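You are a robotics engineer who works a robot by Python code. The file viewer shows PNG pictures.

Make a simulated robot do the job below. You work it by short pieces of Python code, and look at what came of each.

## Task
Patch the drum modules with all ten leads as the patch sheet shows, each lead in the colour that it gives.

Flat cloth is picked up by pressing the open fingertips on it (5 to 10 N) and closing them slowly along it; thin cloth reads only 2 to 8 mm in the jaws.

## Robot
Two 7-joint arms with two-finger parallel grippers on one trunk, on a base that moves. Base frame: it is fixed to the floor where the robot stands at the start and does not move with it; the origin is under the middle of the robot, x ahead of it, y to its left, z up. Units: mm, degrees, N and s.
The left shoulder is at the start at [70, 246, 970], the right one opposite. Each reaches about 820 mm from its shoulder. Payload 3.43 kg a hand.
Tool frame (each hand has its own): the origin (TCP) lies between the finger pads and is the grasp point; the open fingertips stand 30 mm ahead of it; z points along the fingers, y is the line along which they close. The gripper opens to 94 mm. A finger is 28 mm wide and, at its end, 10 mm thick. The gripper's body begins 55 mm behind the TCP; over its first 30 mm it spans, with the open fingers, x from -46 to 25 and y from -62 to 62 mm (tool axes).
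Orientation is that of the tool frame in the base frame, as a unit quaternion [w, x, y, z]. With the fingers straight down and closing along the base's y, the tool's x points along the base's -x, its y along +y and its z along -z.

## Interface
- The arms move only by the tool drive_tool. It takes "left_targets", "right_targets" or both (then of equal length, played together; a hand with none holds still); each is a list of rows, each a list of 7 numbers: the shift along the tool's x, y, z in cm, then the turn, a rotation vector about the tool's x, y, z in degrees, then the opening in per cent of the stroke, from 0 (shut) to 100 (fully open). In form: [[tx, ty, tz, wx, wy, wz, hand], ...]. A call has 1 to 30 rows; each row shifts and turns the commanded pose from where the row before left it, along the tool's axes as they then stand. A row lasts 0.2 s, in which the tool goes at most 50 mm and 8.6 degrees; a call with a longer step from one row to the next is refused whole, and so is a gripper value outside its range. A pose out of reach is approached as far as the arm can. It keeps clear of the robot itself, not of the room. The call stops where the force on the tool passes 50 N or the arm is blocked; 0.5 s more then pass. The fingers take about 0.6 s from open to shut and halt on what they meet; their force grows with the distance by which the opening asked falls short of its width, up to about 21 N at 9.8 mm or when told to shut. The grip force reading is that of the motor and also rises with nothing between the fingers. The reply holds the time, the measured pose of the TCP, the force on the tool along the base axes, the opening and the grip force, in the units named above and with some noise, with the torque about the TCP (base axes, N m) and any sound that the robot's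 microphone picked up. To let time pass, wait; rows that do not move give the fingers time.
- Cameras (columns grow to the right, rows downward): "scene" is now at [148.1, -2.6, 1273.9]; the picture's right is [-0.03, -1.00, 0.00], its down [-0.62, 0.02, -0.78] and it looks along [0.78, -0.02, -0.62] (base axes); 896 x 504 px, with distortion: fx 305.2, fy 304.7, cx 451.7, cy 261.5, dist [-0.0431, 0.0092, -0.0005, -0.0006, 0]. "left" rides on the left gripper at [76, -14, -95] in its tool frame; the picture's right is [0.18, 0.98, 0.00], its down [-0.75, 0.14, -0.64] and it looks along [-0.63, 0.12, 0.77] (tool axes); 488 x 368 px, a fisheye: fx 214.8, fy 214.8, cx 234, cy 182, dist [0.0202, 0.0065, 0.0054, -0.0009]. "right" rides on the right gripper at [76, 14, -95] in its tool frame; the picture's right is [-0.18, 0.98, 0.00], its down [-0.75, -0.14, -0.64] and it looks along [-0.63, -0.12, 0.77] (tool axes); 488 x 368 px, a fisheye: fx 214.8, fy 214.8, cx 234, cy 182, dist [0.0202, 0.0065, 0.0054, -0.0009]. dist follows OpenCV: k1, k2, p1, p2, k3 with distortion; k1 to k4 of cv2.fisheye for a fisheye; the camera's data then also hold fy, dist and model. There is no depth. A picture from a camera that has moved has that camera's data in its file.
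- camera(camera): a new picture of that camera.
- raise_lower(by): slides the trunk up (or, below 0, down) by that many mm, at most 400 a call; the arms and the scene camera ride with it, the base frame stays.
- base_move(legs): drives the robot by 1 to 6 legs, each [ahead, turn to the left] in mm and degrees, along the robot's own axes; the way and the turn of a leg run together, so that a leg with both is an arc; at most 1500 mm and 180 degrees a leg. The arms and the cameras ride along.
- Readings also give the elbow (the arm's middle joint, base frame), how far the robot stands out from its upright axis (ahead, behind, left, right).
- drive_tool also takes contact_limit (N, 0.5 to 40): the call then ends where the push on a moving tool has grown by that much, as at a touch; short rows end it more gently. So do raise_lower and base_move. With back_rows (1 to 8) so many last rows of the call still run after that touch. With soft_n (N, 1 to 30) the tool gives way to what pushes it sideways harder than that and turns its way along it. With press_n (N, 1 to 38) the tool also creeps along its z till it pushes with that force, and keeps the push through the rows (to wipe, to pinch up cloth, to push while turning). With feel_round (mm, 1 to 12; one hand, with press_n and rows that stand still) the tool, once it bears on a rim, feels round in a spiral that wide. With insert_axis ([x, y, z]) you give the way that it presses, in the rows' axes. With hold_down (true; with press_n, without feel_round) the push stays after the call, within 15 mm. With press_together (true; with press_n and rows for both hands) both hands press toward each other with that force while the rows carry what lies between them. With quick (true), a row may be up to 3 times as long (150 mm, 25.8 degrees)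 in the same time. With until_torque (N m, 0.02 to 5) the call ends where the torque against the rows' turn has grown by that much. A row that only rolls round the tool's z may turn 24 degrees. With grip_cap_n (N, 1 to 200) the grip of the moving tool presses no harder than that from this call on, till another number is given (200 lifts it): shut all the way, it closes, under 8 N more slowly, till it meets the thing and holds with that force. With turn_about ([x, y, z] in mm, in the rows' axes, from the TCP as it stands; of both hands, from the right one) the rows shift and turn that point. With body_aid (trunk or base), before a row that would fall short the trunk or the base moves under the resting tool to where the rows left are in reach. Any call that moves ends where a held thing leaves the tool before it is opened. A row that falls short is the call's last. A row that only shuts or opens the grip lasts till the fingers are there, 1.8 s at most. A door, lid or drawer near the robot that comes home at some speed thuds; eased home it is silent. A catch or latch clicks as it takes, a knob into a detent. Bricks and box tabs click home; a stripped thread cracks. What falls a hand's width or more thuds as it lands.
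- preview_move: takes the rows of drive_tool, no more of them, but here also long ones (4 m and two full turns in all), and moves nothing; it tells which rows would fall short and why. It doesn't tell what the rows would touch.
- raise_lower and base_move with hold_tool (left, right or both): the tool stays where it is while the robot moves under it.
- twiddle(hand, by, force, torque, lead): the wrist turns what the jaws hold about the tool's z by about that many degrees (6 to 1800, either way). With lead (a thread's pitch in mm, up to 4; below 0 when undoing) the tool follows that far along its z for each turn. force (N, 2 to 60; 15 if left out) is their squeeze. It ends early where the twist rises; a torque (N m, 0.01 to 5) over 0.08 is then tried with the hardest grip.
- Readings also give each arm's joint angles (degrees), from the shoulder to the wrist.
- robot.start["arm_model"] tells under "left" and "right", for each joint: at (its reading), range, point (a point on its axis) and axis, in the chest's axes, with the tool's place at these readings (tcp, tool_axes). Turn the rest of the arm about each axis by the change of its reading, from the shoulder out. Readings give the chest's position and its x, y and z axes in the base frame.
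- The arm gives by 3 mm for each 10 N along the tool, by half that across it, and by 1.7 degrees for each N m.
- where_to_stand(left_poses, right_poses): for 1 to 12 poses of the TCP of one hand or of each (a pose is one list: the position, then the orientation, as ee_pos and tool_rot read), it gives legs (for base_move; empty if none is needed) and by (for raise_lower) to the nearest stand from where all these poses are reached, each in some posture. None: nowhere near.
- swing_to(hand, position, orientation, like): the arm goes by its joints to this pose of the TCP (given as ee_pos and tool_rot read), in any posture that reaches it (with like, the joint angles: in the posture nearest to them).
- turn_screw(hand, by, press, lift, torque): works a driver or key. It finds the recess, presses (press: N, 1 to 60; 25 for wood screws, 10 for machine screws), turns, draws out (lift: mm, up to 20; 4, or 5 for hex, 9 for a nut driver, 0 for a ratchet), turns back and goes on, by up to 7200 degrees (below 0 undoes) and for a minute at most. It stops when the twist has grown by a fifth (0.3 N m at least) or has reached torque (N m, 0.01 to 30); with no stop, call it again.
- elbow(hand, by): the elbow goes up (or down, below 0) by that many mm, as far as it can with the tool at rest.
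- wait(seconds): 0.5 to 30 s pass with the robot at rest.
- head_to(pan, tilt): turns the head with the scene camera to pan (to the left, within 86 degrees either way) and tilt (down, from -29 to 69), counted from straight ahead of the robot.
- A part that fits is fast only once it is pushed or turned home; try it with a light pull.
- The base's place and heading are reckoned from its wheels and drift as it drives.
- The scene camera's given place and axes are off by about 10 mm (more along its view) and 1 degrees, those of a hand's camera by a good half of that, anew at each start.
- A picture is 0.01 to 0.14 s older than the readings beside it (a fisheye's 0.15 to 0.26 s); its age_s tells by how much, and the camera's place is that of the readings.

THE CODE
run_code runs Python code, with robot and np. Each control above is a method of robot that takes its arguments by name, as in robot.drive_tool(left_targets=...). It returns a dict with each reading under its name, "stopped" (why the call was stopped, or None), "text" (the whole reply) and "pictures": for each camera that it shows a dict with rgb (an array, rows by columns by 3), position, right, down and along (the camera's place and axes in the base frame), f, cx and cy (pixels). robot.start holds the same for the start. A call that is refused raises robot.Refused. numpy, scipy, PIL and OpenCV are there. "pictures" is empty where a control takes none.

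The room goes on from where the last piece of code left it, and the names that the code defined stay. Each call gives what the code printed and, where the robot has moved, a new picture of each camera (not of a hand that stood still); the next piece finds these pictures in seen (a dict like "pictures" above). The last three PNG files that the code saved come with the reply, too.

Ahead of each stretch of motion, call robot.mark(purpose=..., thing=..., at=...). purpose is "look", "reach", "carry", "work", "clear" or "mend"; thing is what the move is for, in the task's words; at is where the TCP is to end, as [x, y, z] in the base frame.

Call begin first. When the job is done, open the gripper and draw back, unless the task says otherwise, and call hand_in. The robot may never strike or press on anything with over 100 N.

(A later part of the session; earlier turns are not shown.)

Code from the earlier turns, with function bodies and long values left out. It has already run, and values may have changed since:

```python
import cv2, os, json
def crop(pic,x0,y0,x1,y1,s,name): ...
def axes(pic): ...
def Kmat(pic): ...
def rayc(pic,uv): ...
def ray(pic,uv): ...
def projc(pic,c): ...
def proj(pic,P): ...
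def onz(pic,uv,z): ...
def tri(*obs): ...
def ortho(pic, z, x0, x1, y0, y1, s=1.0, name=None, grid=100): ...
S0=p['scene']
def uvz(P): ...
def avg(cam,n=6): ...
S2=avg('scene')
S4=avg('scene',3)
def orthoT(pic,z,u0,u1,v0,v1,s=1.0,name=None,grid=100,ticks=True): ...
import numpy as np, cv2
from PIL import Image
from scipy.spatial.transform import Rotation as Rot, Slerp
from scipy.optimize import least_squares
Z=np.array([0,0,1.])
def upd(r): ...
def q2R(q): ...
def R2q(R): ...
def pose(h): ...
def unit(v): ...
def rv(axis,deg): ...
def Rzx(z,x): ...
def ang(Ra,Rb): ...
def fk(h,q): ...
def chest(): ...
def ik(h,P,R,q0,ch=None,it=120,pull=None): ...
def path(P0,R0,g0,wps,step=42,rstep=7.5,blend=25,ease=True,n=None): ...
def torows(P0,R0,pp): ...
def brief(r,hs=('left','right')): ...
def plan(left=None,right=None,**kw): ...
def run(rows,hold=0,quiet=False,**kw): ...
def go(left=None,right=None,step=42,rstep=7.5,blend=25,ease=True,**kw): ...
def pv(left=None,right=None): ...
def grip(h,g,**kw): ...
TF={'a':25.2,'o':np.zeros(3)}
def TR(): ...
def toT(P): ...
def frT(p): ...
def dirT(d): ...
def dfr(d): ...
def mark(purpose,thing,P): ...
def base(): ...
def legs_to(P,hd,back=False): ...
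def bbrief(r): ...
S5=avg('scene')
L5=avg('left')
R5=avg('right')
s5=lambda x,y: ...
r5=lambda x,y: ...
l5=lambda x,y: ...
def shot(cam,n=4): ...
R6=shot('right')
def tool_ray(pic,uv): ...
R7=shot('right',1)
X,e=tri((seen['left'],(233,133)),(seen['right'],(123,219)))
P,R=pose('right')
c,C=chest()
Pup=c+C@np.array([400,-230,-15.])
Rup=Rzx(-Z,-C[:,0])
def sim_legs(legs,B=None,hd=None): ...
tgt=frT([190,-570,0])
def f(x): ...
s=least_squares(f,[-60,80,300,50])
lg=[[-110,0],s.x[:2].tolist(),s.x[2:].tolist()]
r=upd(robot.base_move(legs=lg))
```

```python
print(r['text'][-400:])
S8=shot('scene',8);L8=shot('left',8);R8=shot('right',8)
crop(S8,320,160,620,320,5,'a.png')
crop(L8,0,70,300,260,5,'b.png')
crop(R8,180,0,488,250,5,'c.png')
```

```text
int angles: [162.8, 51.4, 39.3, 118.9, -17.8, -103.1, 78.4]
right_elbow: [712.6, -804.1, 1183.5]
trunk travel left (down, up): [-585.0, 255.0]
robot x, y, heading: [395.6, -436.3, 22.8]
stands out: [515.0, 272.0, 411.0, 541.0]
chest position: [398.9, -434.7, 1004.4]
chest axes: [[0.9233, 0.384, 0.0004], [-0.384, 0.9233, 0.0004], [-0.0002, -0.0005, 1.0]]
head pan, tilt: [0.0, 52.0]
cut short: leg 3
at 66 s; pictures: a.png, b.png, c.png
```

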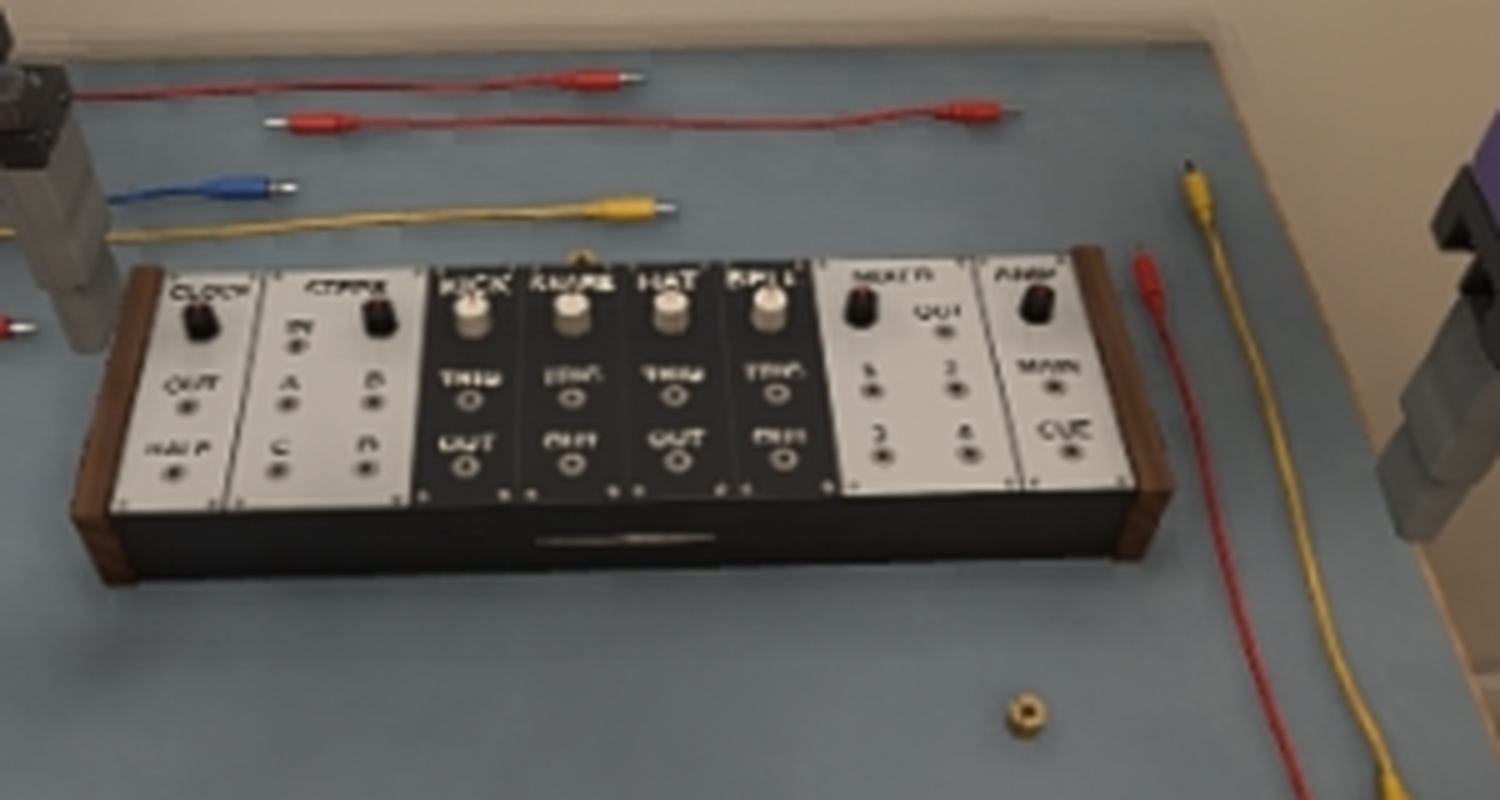

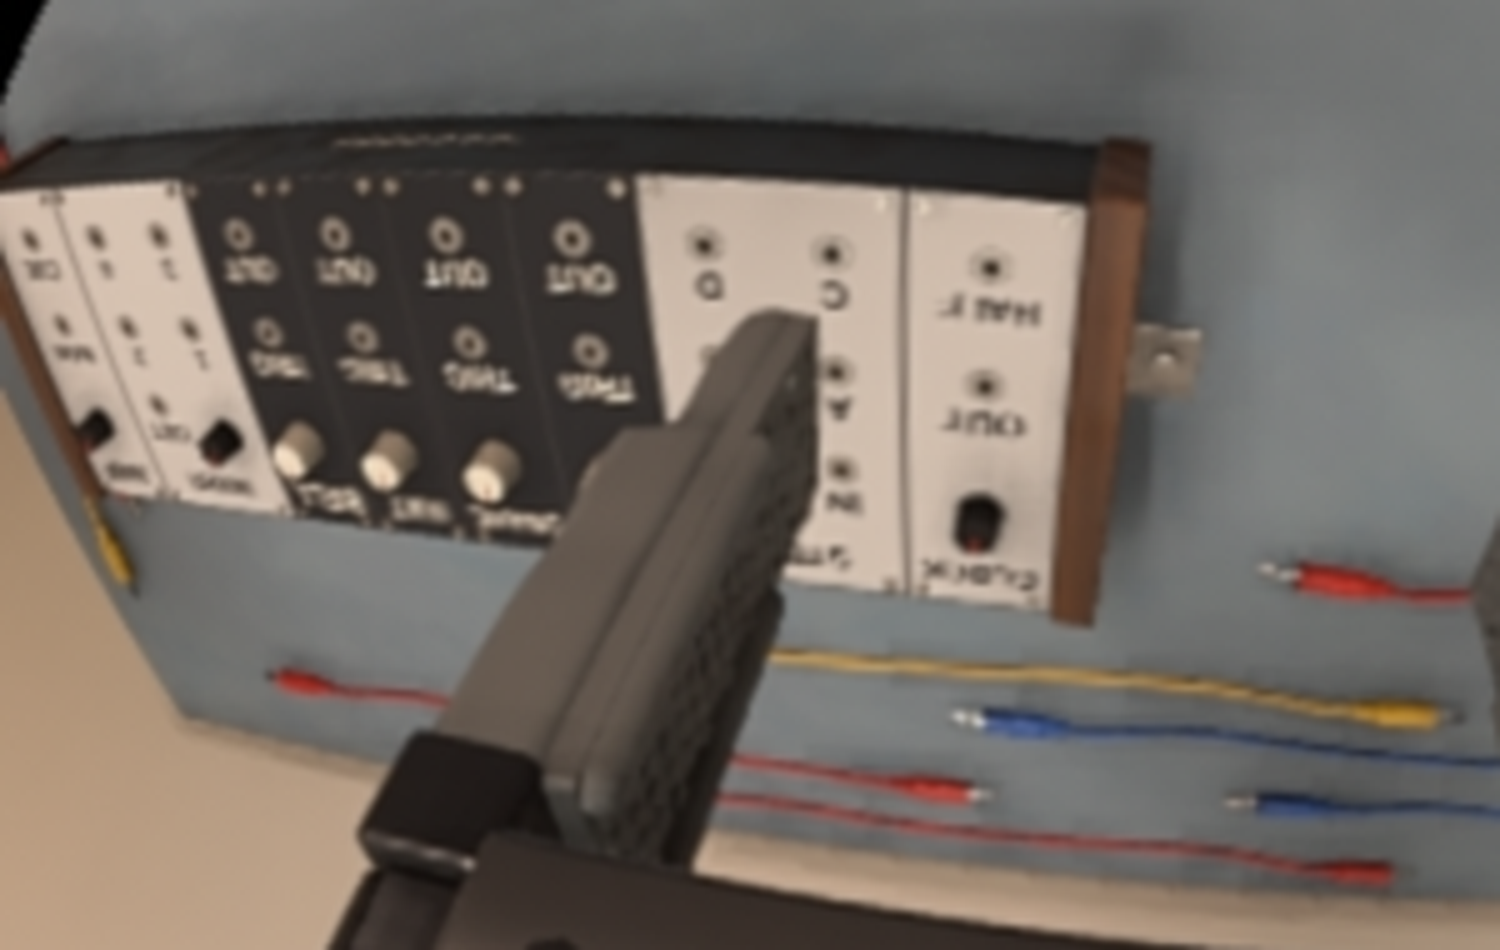

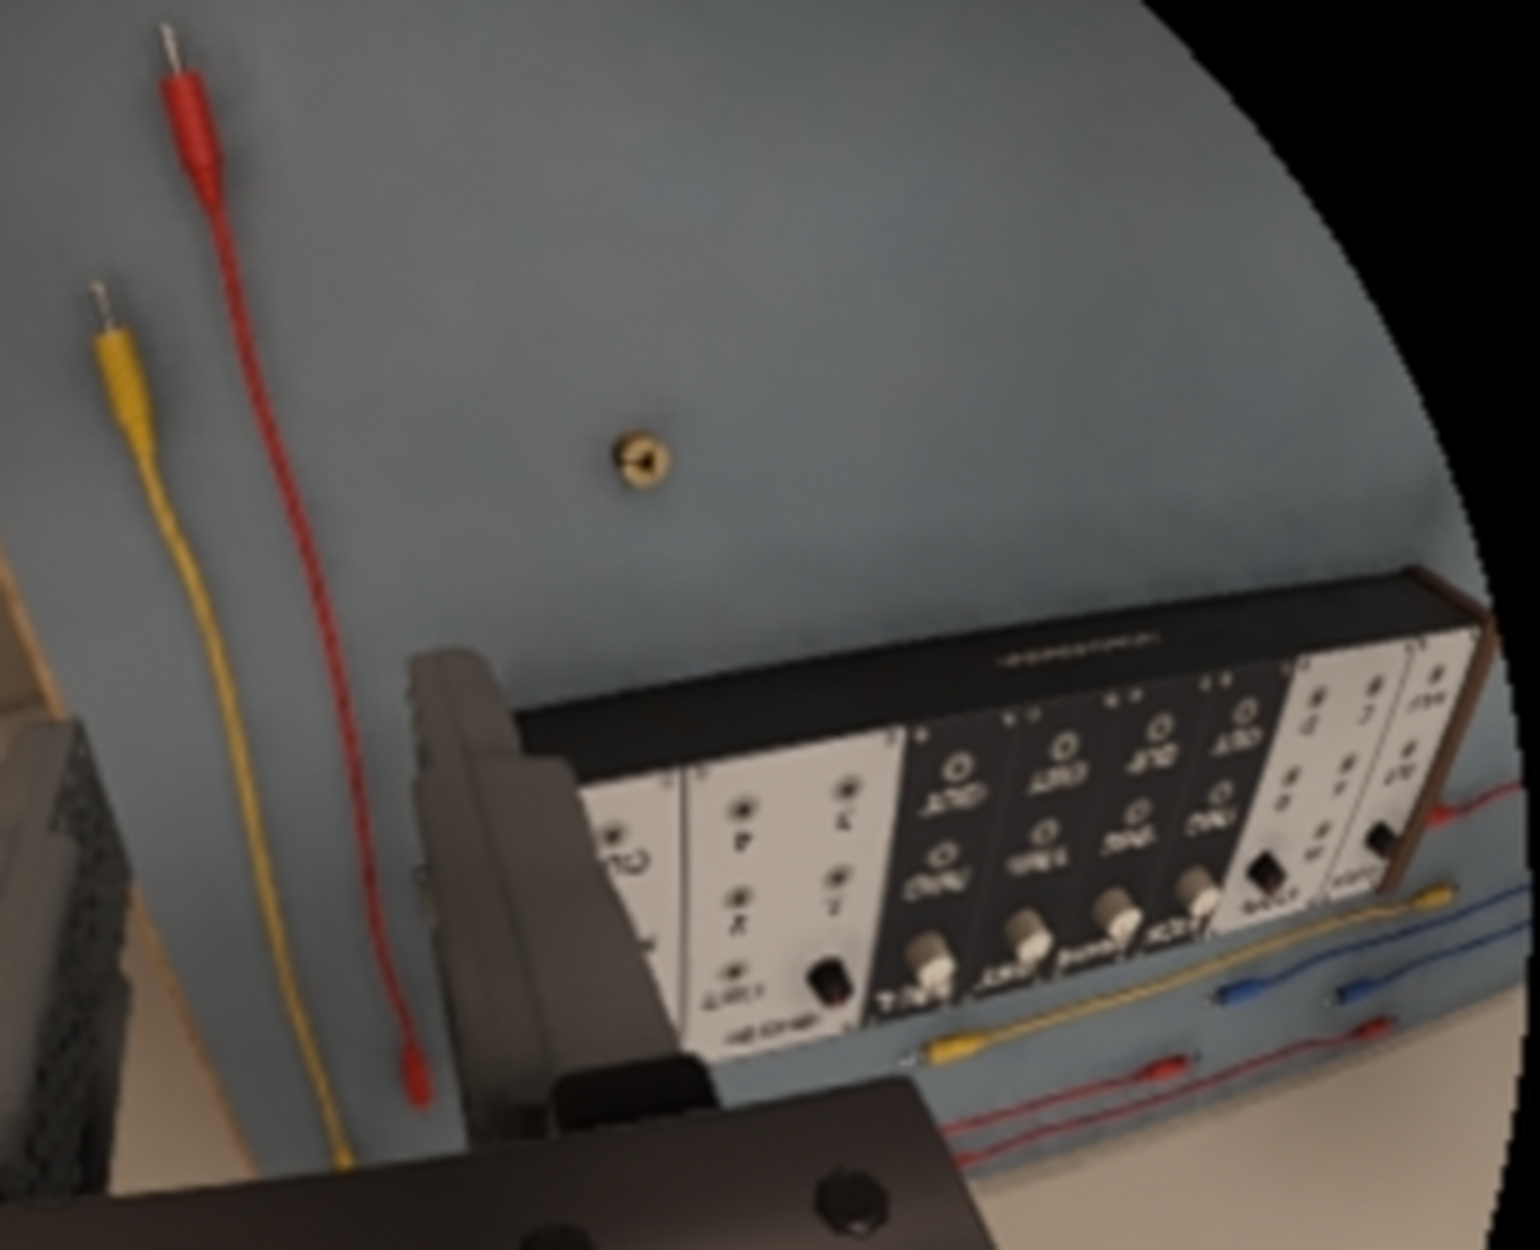

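```python
def cv(d,x0,y0,s): return {k:(x0+v[0]/s-.5,y0+v[1]/s-.5) for k,v in d.items()}
oS8=cv(dict(CO=(187,407),HALF=(173,472),IN=(296,345),A=(287,403),C=(277,470),B=(373,402),D=(366,468),KT=(469,400),KO=(465,467),ST=(571,398),SO=(571,463),HT=(674,395),HO=(677,460),BT=(777,393),BO=(784,458),M1=(871,389),M3=(882,455),MO=(944,330),M2=(956,389),M4=(970,453),MAIN=(1054,386),CUE=(1072,451),
   _brass=(1026,712),_r1R=(1000,112),_r1L=(290,123),_y1R=(655,208),_b1R=(270,187),_rfar=(1143,254),_r2R=(617,79),_cFL=(104,584),_cFR=(1143,558)),320,160,5)
oL8=cv(dict(HALF=(991,267),CO=(985,385),C=(831,252),A=(836,371),IN=(841,470),D=(704,244),KO=(572,238),KT=(590,352),SO=(446,235),ST=(469,343),HO=(335,234),HT=(362,338),BO=(239,234),BT=(267,333),M3=(158,236),M1=(189,329),M4=(95,237),M2=(127,327),MO=(158,404),CUE=(30,239),MAIN=(62,325),
   _r1R=(279,678),_r1L=(970,793),_b1R=(987,719),_cFL=(1150,143)),0,70,5)
oR8=cv(dict(CUE=(611,835),M4=(742,809),M2=(738,898),MO=(734,971),M3=(847,789),M1=(838,877),BO=(958,767),BT=(943,855),HO=(1065,746),HT=(1045,831),SO=(1160,727),ST=(1136,811),KO=(1246,711),KT=(1221,793),D=(1316,695),B=(1291,776),C=(1375,686),A=(1347,763),IN=(1323,831),HALF=(1437,674),CO=(1408,750),
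   _brass=(645,462),_y1R=(928,1054),_b1R=(1216,995),_r1L=(1187,1064),_rfar=(420,1104)),180,0,5)
oR6=cv(dict(M1=(326,94),M3=(405,60),M2=(300,20),BT=(358,179),BO=(435,143),HT=(393,267),HO=(469,233),ST=(431,356),SO=(505,321),KT=(468,441),KO=(540,407),B=(505,519),D=(574,486),A=(538,583),C=(604,550),IN=(477,616),CO=(575,655),HALF=(639,623),
   _y1R=(115,450),_b1R=(281,789),_r1L=(208,830)),0,0,4.4)
sS5=cv(dict(_sTL=(32,69),_sTR=(1233,61),_sIN=(268,275),_sMO=(997,272),_sHT=(688,349),_sCO=(170,352),_sHALF=(180,429),_sCUE=(1083,424),_sMAIN=(1093,347),_sKO=(473,428),_sM1=(900,347),_sC=(284,429),_pinkFR=(66,867),_b0R=(960,881),_b0L=(155,901),_rnear=(1336,768),_ynear=(1369,645),_r1L=(503,33),_b2R=(318,50)),330,230,5)
sR5=cv(dict(_sTL=(1371,579),_sTR=(257,782),_sIN=(1158,412),_sMO=(470,502),_sHT=(777,377),_sCO=(1187,348),_sHALF=(1146,289),_sCUE=(336,383),_sMAIN=(344,453),_sKO=(936,294),_sM1=(555,410),_sC=(1078,289),_pinkFR=(1018,35),_b0R=(358,75),_b0L=(958,11),_rnear=(73,244),_ynear=(59,342),_r1R=(346,793),_r2R=(581,778)),130,0,4)
sL5=cv(dict(_sTL=(703,444),_sIN=(524,230),_sHT=(222,186),_sCO=(654,183),_sHALF=(672,134),_sKO=(413,127),_sM1=(104,200),_sC=(576,128),_pinkBR=(837,210),_y1R=(381,489),_b1R=(574,529),_b2R=(700,577),_r1R=(251,533)),0,0,3.4)
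sS0=cv(dict(_sTL=(90,142),_sTR=(797,57),_sIN=(286,309),_sMO=(717,228),_sHT=(563,324),_sCO=(222,400),_sHALF=(238,476),_sMAIN=(777,278),_sKO=(442,426),_sM1=(679,299),_sC=(315,457),_rnear=(932,650)),420,90,4)
sS0.update(cv(dict(_pinkFR=(740,711),_pinkBR=(595,486),_b0L=(833,704),_b1R=(655,177),_b2R=(499,188),_r1L=(636,146)),280,170,4))
sS2=cv(dict(_sTL=(75,440),_sTR=(869,63),_sIN=(333,543),_sMO=(810,279),_sHT=(652,446),_sCO=(277,665),_sHALF=(311,741),_sMAIN=(885,311),_sCUE=(907,373),_sKO=(534,603),_sM1=(780,371),_sC=(394,690),_pinkBR=(141,1076)),350,195,6)
sS4=cv(dict(_sTL=(1130,152),_sIN=(1227,604),_sCO=(890,545),_sHALF=(775,620),_sC=(963,748),_pinkBR=(48,434),_b1R=(722,200)),670,340,6)
oS8.update({'_rnear':(594.5,366),'_ynear':(603,331.5),'_pinkFR':(219.5,399),'_pinkBR':(255.5,305),'_b0L':(244.5,407.5),'_b0R':(486,399.3)})
oR8.update(cv(dict(_rnear=(180,74),_ynear=(112,331)),180,0,5))
OBS=[dict(cam='scene',pic=S8,o=oS8,st=8),dict(cam='left',pic=L8,o=oL8,st=8),dict(cam='right',pic=R8,o=oR8,st=8),dict(cam='right',pic=R6,o=oR6,st=5),
     dict(cam='scene',pic=S5,o=sS5,st=5),dict(cam='right',pic=R5,o=sR5,st=5),dict(cam='left',pic=L5,o=sL5,st=5),dict(cam='scene',pic=S0,o=sS0,st=0),dict(cam='scene',pic=S2,o=sS2,st=2),dict(cam='scene',pic=S4,o=sS4,st=2)]
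JN=[k for k in oS8 if k[0]!='_']
COL=dict(CO=0,HALF=0,IN=1,A=1,C=1,B=2,D=2,KT=3,KO=3,ST=4,SO=4,HT=5,HO=5,BT=6,BO=6,M1=7,M3=7,MO=8,M2=8,M4=8,MAIN=9,CUE=9)
ROW={k:(0 if k in('IN','MO') else 2 if k in('HALF','C','D','KO','SO','HO','BO','M3','M4','CUE') else 1) for k in JN}
def corr(pic,d,extra=None):
    A=axes(pic); A=np.linalg.svd(A); A=A[0]@A[2]
    q=dict(pic); q['position']=pic['position']+A.T@d[:3]; A2=(A.T@Rot.from_rotvec(np.radians(d[3:6])).as_matrix()).T
    if extra is not None:
        Rz=rv(Z,extra[2]); c=frT([700,-500,0]); q['position']=Rz@(q['position']-c)+c+np.array([extra[0],extra[1],0]); A2=A2@Rz.T
    q['right'],q['down'],q['along']=A2; return q
FN=sorted({k for o in OBS for k in o['o'] if k[0]=='_'})
F0={k:tri(*[(o['pic'],o['o'][k]) for o in OBS if k in o['o']])[0] for k in FN}
CAMS=['scene','left','right']; STS=[5,0,2]
def unpack(x):
    cal={c:x[6*i:6*i+6] for i,c in enumerate(CAMS)}; i=18
    st={s:x[i+3*j:i+3*j+3] for j,s in enumerate(STS)}; st[8]=np.zeros(3); i+=3*len(STS)
    pn=x[i:i+6*len(OBS)].reshape(-1,6); i+=6*len(OBS)
    cols=x[i:i+10]; rows=x[i+10:i+13]; zj,aj=x[i+13:i+15]; i+=15
    pts={k:rv(Z,aj)@np.array([rows[ROW[k]],cols[COL[k]],zj]) for k in JN}
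    for j,k in enumerate(FN): pts[k]=x[i+3*j:i+3*j+3]
    return cal,st,pn,pts,cols,rows,zj,aj
plugs=['_r1R','_r1L','_y1R','_b1R','_b2R','_rfar','_r2R','_b0R','_b0L','_rnear','_ynear']
def res(x,show=False):
    cal,st,pn,pts,cols,rows,zj,aj=unpack(x); out=[]
    for o,n in zip(OBS,pn):
        q=corr(o['pic'],cal[o['cam']]+n,st[o['st']]); ks=list(o['o'])
        e=proj(q,[pts[k] for k in ks])-np.array([o['o'][k] for k in ks])
        w=np.array([1/0.25 if k[0]!='_' or k.startswith('_s') else 1/0.6 for k in ks])[:,None]
        out.append((e*w).ravel())
        if show: print(o['cam'],o['st'],'rms %.2f'%np.sqrt((e**2).mean()),[(k,ee.round(1).tolist()) for k,ee in zip(ks,e) if np.hypot(*ee)>0.9])
    out+=[cal['scene']/[6,6,10,.7,.7,.7],cal['left']/[3,3,5,.4,.4,.4],cal['right']/[3,3,5,.4,.4,.4],(pn/[.7,.7,.7,.12,.12,.12]).ravel()]
    out+=[st[s]/[30,30,2] for s in STS]+[np.array([pts[k][2]-805 for k in plugs])/1.5]
    return np.concatenate(out)
x0=np.r_[np.zeros(18+3*len(STS)+6*len(OBS)),np.linspace(-410,-760,10),[760,725,690],855,25,np.concatenate([F0[k] for k in FN])]
s=least_squares(res,x0,loss='soft_l1',f_scale=2); res(s.x,True)
cal,st,pn,pts,cols,rows,zj,aj=unpack(s.x)
np.set_printoptions(precision=2)
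print(cal,st,sep='\n'); print(cols,np.diff(cols),rows,np.diff(rows),zj,aj)
for k in FN: print(k,toT(pts[k]).round(1),end='; ')
```

```text
scene 8 rms 0.24 [('_b0R', [-1.4, -0.0])]
left 8 rms 0.15 []
right 8 rms 0.18 []
right 5 rms 0.19 []
scene 5 rms 0.21 []
right 5 rms 0.32 [('_b0R', [-1.2, 0.3]), ('_r1R', [0.9, -0.1])]
left 5 rms 0.19 []
scene 0 rms 0.19 []
scene 2 rms 0.12 []
scene 2 rms 0.17 []
{'scene': array([ -5.05,  -4.56, -15.06,  -0.75,  -0.25,  -0.9 ]), 'left': array([ 2.21, -8.63,  5.72, -0.35, -0.44, -0.44]), 'right': array([ 2.51, -0.58, -1.02,  0.05, -0.15,  0.72])}
{5: array([ 1.16,  2.08, -0.49]), 0: array([-3.52, 11.34, -0.76]), 2: array([-4.1 ,  8.28, -0.99]), 8: array([0., 0., 0.])}
[-395.3  -435.22 -469.07 -507.36 -548.2  -589.1  -630.12 -668.58 -702.79 -742.81] [-39.91 -33.85 -38.29 -40.83 -40.91 -41.02 -38.46 -34.21 -40.02] [737.97 705.97 671.99] [-32.   -33.98] 845.1531805489494 25.55793797302238
_b0L [ 409.9 -255.6  805.2]; _b0R [ 415.  -621.4  805.1]; _b1R [ 887.2 -392.4  803.6]; _b2R [ 921.  -275.8  804.9]; _brass [ 582.7 -711.7  807.4]; _cFL [ 652.4 -356.6  803. ]; _cFR [ 624.1 -755.   846.1]; _pinkBR [ 587.3 -212.3  808.3]; _pinkFR [ 422.8 -213.7  808.8]; _r1L [ 935.  -396.8  805.6]; _r1R [ 936.6 -762.5  804.8]; _r2R [ 965.9 -565.2  805.1]; _rfar [ 828.5 -811.8  804.9]; _rnear [ 460.9 -807.7  805.4]; _sC [ 535.8 -335.9 1021.5]; _sCO [ 553.  -295.8 1050.9]; _sCUE [ 535.5 -644.1 1022.2]; _sHALF [ 535.9 -296.  1021.7]; _sHT [ 552.7 -490.2 1051.9]; _sIN [ 568.7 -335.7 1079.1]; _sKO [ 535.8 -408.5 1021.8]; _sM1 [ 552.6 -569.8 1051.8]; _sMAIN [ 552.6 -643.5 1051.8]; _sMO [ 568.4 -603.9 1079.3]; _sTL [ 609.9 -259.7 1147.8]; _sTR [ 609.4 -679.7 1149.2]; _y1R [ 866.2 -580.4  805.1]; _ynear [ 519.2 -840.9  805.9];
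at 66 s; pictures: none, as the robot has not moved
```

```python
CAL={k:v.copy() for k,v in cal.items()}
TF['a']=25.56; TF['o']=np.zeros(3)
CV=np.array([173.75,133.8,99.75,61.35,20.45]); CV=np.r_[CV,-CV[::-1]]-569.0; RU=np.array([738.,706.,672.]); ZJ=845.15
JT={k:np.array([RU[ROW[k]],CV[COL[k]],ZJ]) for k in JN}
def cc(pic,cam): 
    q=corr(pic,CAL[cam]); q['raw']=pic; q['cam']=cam; return q
def snap(cam,n=4): return cc(shot(cam,n),cam)
def orthoT(pic,z,u0,u1,v0,v1,s=1.0,name=None,grid=100,ticks=True):
    us=np.arange(u1,u0,-1/s); vs=np.arange(v1,v0,-1/s)
    X,Y=np.meshgrid(us,vs,indexing='ij')
    P=frT(np.c_[X.ravel(),Y.ravel(),np.full(X.size,z)])
    uv=proj(pic,P); back=((P-pic['position'])@pic['along'])<0.2*np.linalg.norm(P-pic['position'],axis=1); uv[back]=-9
    uv=uv.reshape(X.shape+(2,)).astype(np.float32)
    im=cv2.remap(pic['rgb'],uv[...,0],uv[...,1],cv2.INTER_CUBIC)
    if grid:
        for x in np.arange(np.ceil(u0/grid)*grid,u1,grid):
            r=int(round((u1-x)*s)); cv2.putText(im,str(int(x)),(2,r+4),0,0.4,(255,255,0),1)
            for y in np.arange(np.ceil(v0/grid)*grid,v1,grid):
                if ticks: cv2.drawMarker(im,(int(round((v1-y)*s)),r),(255,255,0),0,5,1)
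        for y in np.arange(np.ceil(v0/grid)*grid,v1,grid):
            c=int(round((v1-y)*s)); cv2.putText(im,str(int(y)),(c-14,14),0,0.4,(255,255,0),1)
    if name: Image.fromarray(im).save(name)
    return im
S8c,L8c,R8c=cc(S8,'scene'),cc(L8,'left'),cc(R8,'right')
orthoT(S8c,805,340,1080,-950,330,1.15,'a.png')
orthoT(R8c,805,440,600,-880,-770,7,'b.png',grid=10)
R6c=corr(R6,CAL['right'],st[5]); crop(R6,230,0,488,260,5,'c.png')
```

```text
at 66 s; pictures: a.png, b.png, c.png
```

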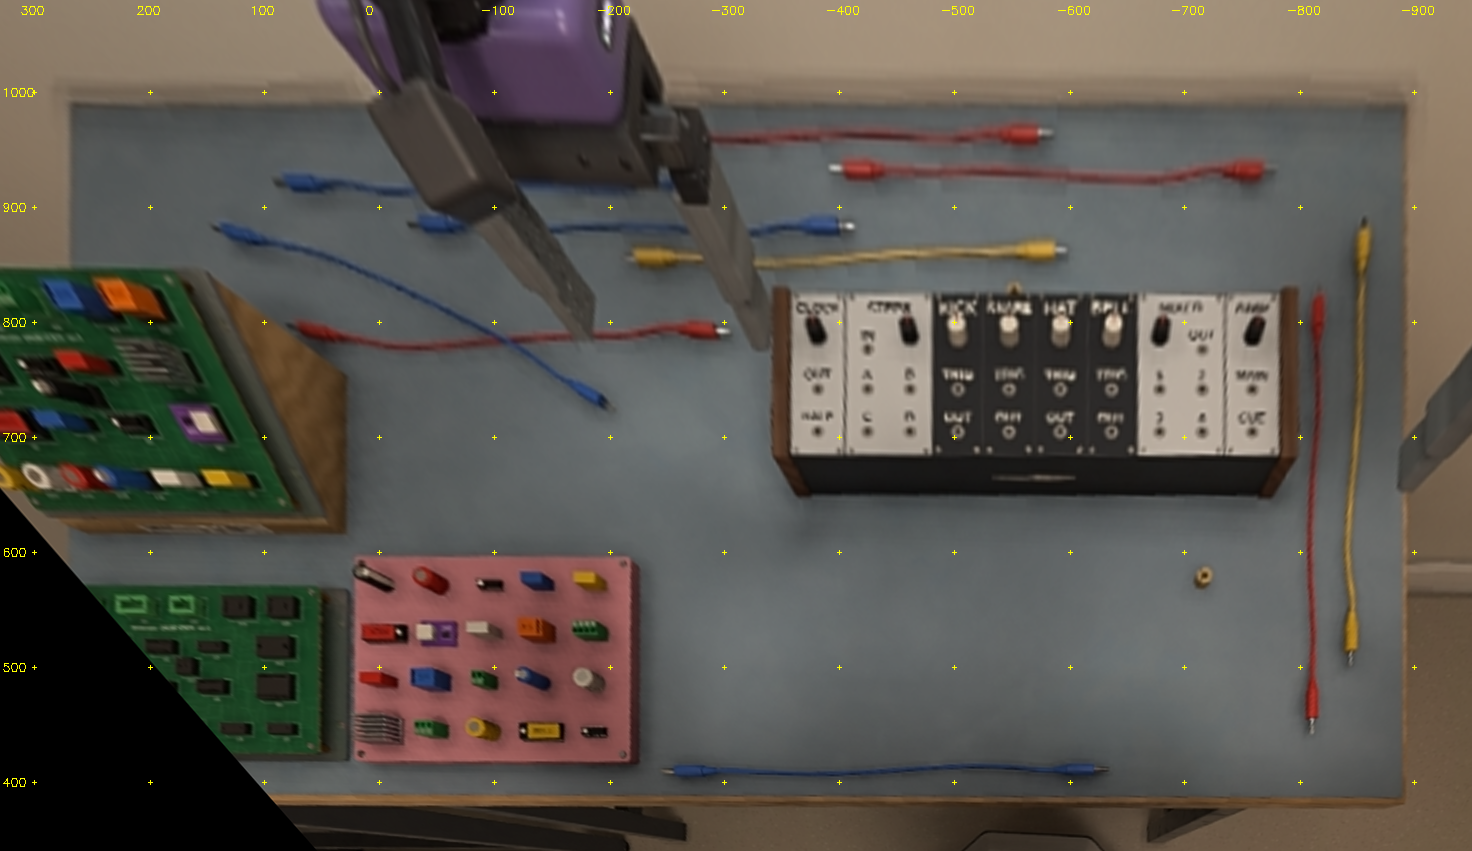

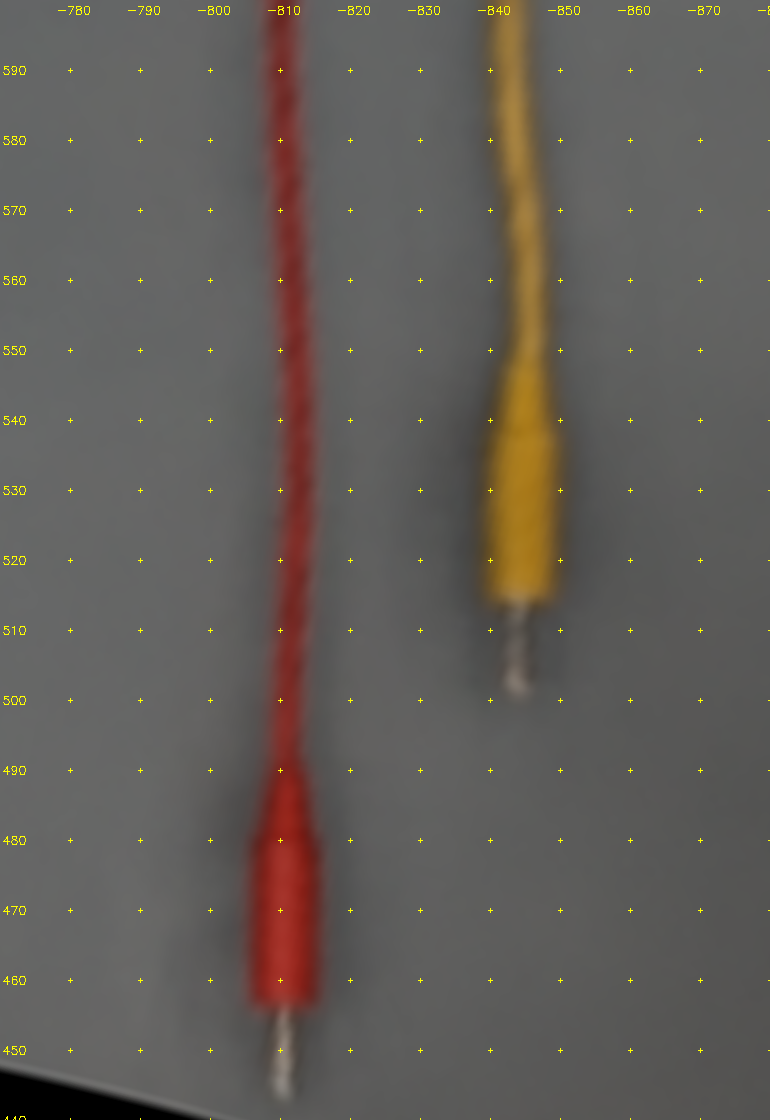

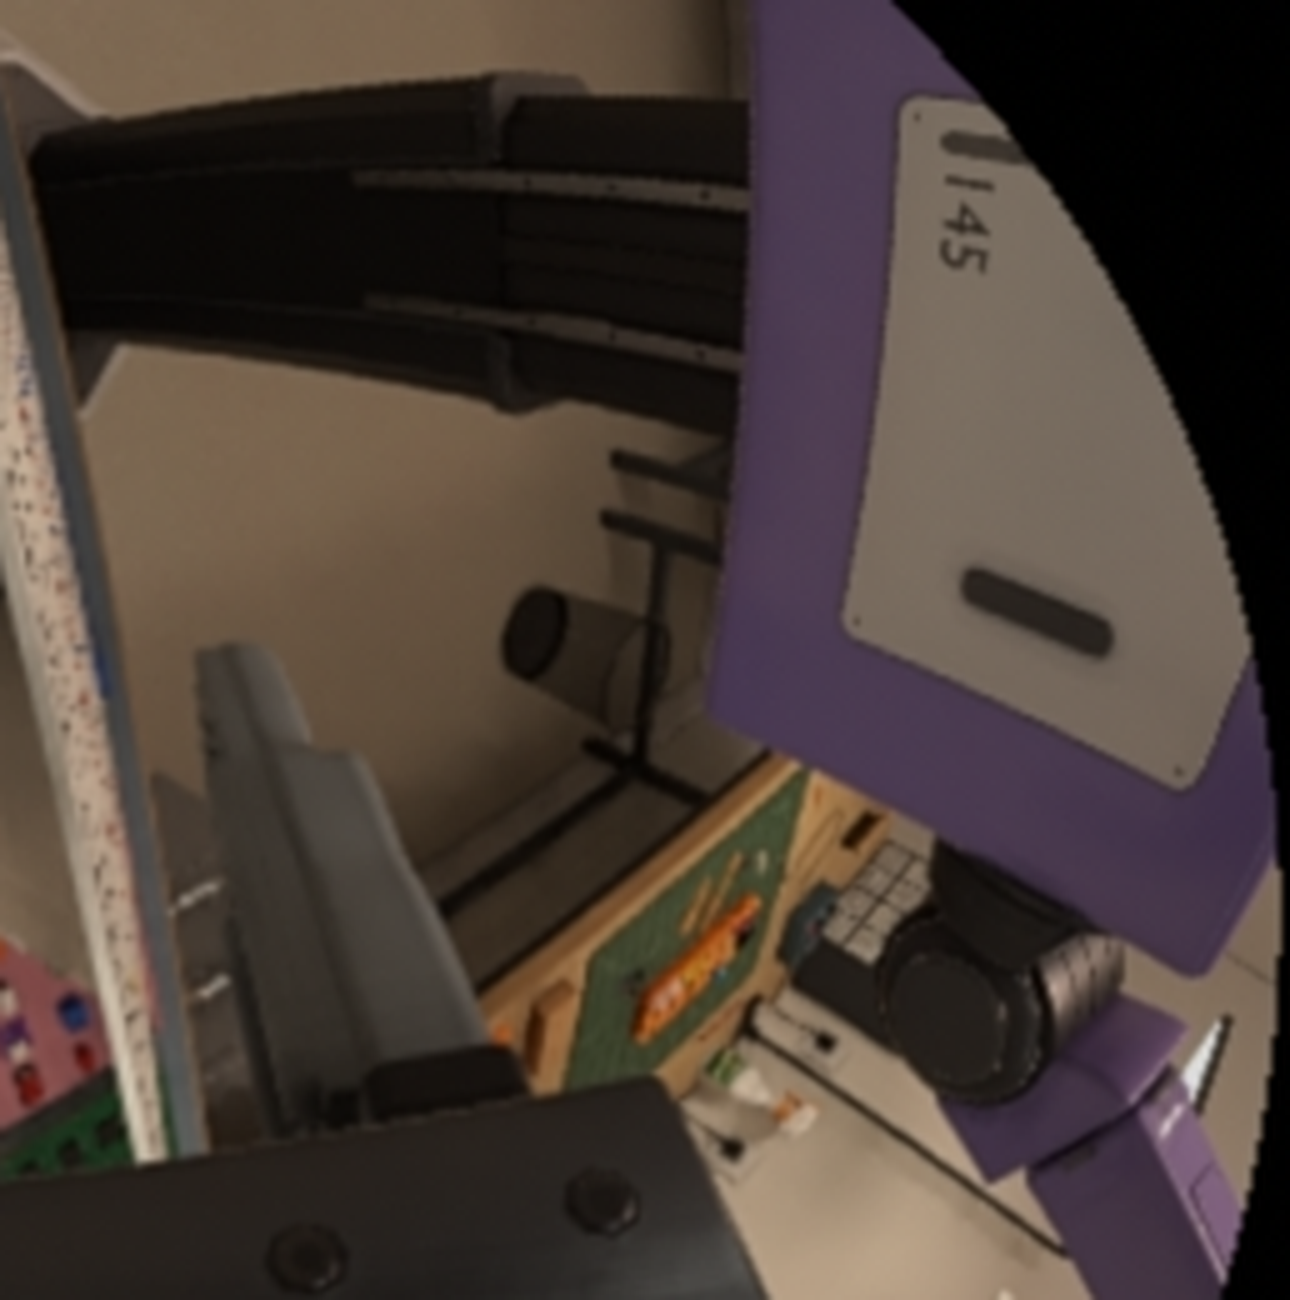

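```python
R7c=corr(R7,CAL['right']); R6n=corr(R6,CAL['right'])
c5=np.array([317.1,-362.5,1253.9]); C5=np.array([[0.9122,0.4097,0],[-0.4097,0.9122,0],[0,0,1.]]).T
X,e=tri((R6n,(371.6,143)),(R7c,(385,155))); print('chest corner',C5.T@(X-c5),e)
def inchest(pic,uv,xs):
    o=C5.T@(pic['position']-c5); d=C5.T@ray(pic,uv)[0]; return [(o+d*(x-o[0])/d[0]).round(0).tolist() for x in xs]
for n,uv in dict(corner=(371.6,143),top=(469,195),plateL=(399,127),plateR=(411,20),railL=(378,72),railR=(379,39.5),colL=(330,74),colR=(329,28)).items(): print(n,inchest(R6n,uv,(0,40,80,120,160)))
crop(S5,400,120,540,280,7,'a.png')
Sx=robot.camera(camera='scene')['pictures']['scene']
crop(S8,200,100,360,250,7,'b.png'); crop(S8,580,130,740,280,7,'c.png')
print(os.listdir('pics')[:50])
```

```text
chest corner [ 116.46  165.44 -164.68] [array([ 1. , -1.1]), array([-1.2,  1.2])]
corner [[0.0, 238.0, -220.0], [40.0, 214.0, -202.0], [80.0, 191.0, -183.0], [120.0, 167.0, -165.0], [160.0, 144.0, -147.0]]
top [[0.0, 236.0, 83.0], [40.0, 212.0, 78.0], [80.0, 189.0, 74.0], [120.0, 166.0, 70.0], [160.0, 142.0, 66.0]]
plateL [[0.0, 159.0, -148.0], [40.0, 141.0, -135.0], [80.0, 123.0, -122.0], [120.0, 106.0, -109.0], [160.0, 88.0, -96.0]]
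plateR [[0.0, -100.0, -149.0], [40.0, -98.0, -136.0], [80.0, -96.0, -123.0], [120.0, -95.0, -110.0], [160.0, -93.0, -97.0]]
railL [[0.0, 34.0, -227.0], [40.0, 26.0, -208.0], [80.0, 18.0, -189.0], [120.0, 9.0, -170.0], [160.0, 1.0, -151.0]]
railR [[0.0, -47.0, -227.0], [40.0, -49.0, -208.0], [80.0, -51.0, -190.0], [120.0, -54.0, -171.0], [160.0, -56.0, -152.0]]
colL [[0.0, 68.0, -382.0], [40.0, 57.0, -352.0], [80.0, 46.0, -322.0], [120.0, 35.0, -291.0], [160.0, 24.0, -261.0]]
colR [[0.0, -69.0, -378.0], [40.0, -70.0, -348.0], [80.0, -70.0, -318.0], [120.0, -71.0, -288.0], [160.0, -72.0, -258.0]]
['001_scene.png', '021_right.json', '014_left.png', '078_right.png', '001_right.png', '104_right.json', '056_right.png', '028_right.json', '036_scene.png', '068_left.json', '044_left.png', '101_right.png', '005_right.png', '056_right.json', '058_right.png', '074_scene.png', '049_right.json', '087_scene.json', '083_scene.json', '084_scene.png', '100_right.png', '091_left.json', '099_right.png', '043_left.json', '009_scene.png', '048_left.png', '000_scene.png', '105_right.png', '042_scene.png', '047_left.png', '031_scene.json', '010_scene.png', '101_right.json', '084_scene.json', '097_left.png', '039_scene.png', '000_left.json', '045_left.json', '103_right.png', '016_left.json', '011_scene.png', '006_scene.png', '078_scene.json', '018_right.png', '028_left.png', '001_right.json', '036_scene.json', '082_scene.png', '078_left.json', '000_left.png']
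at 66 s; pictures: a.png, b.png, c.png
```

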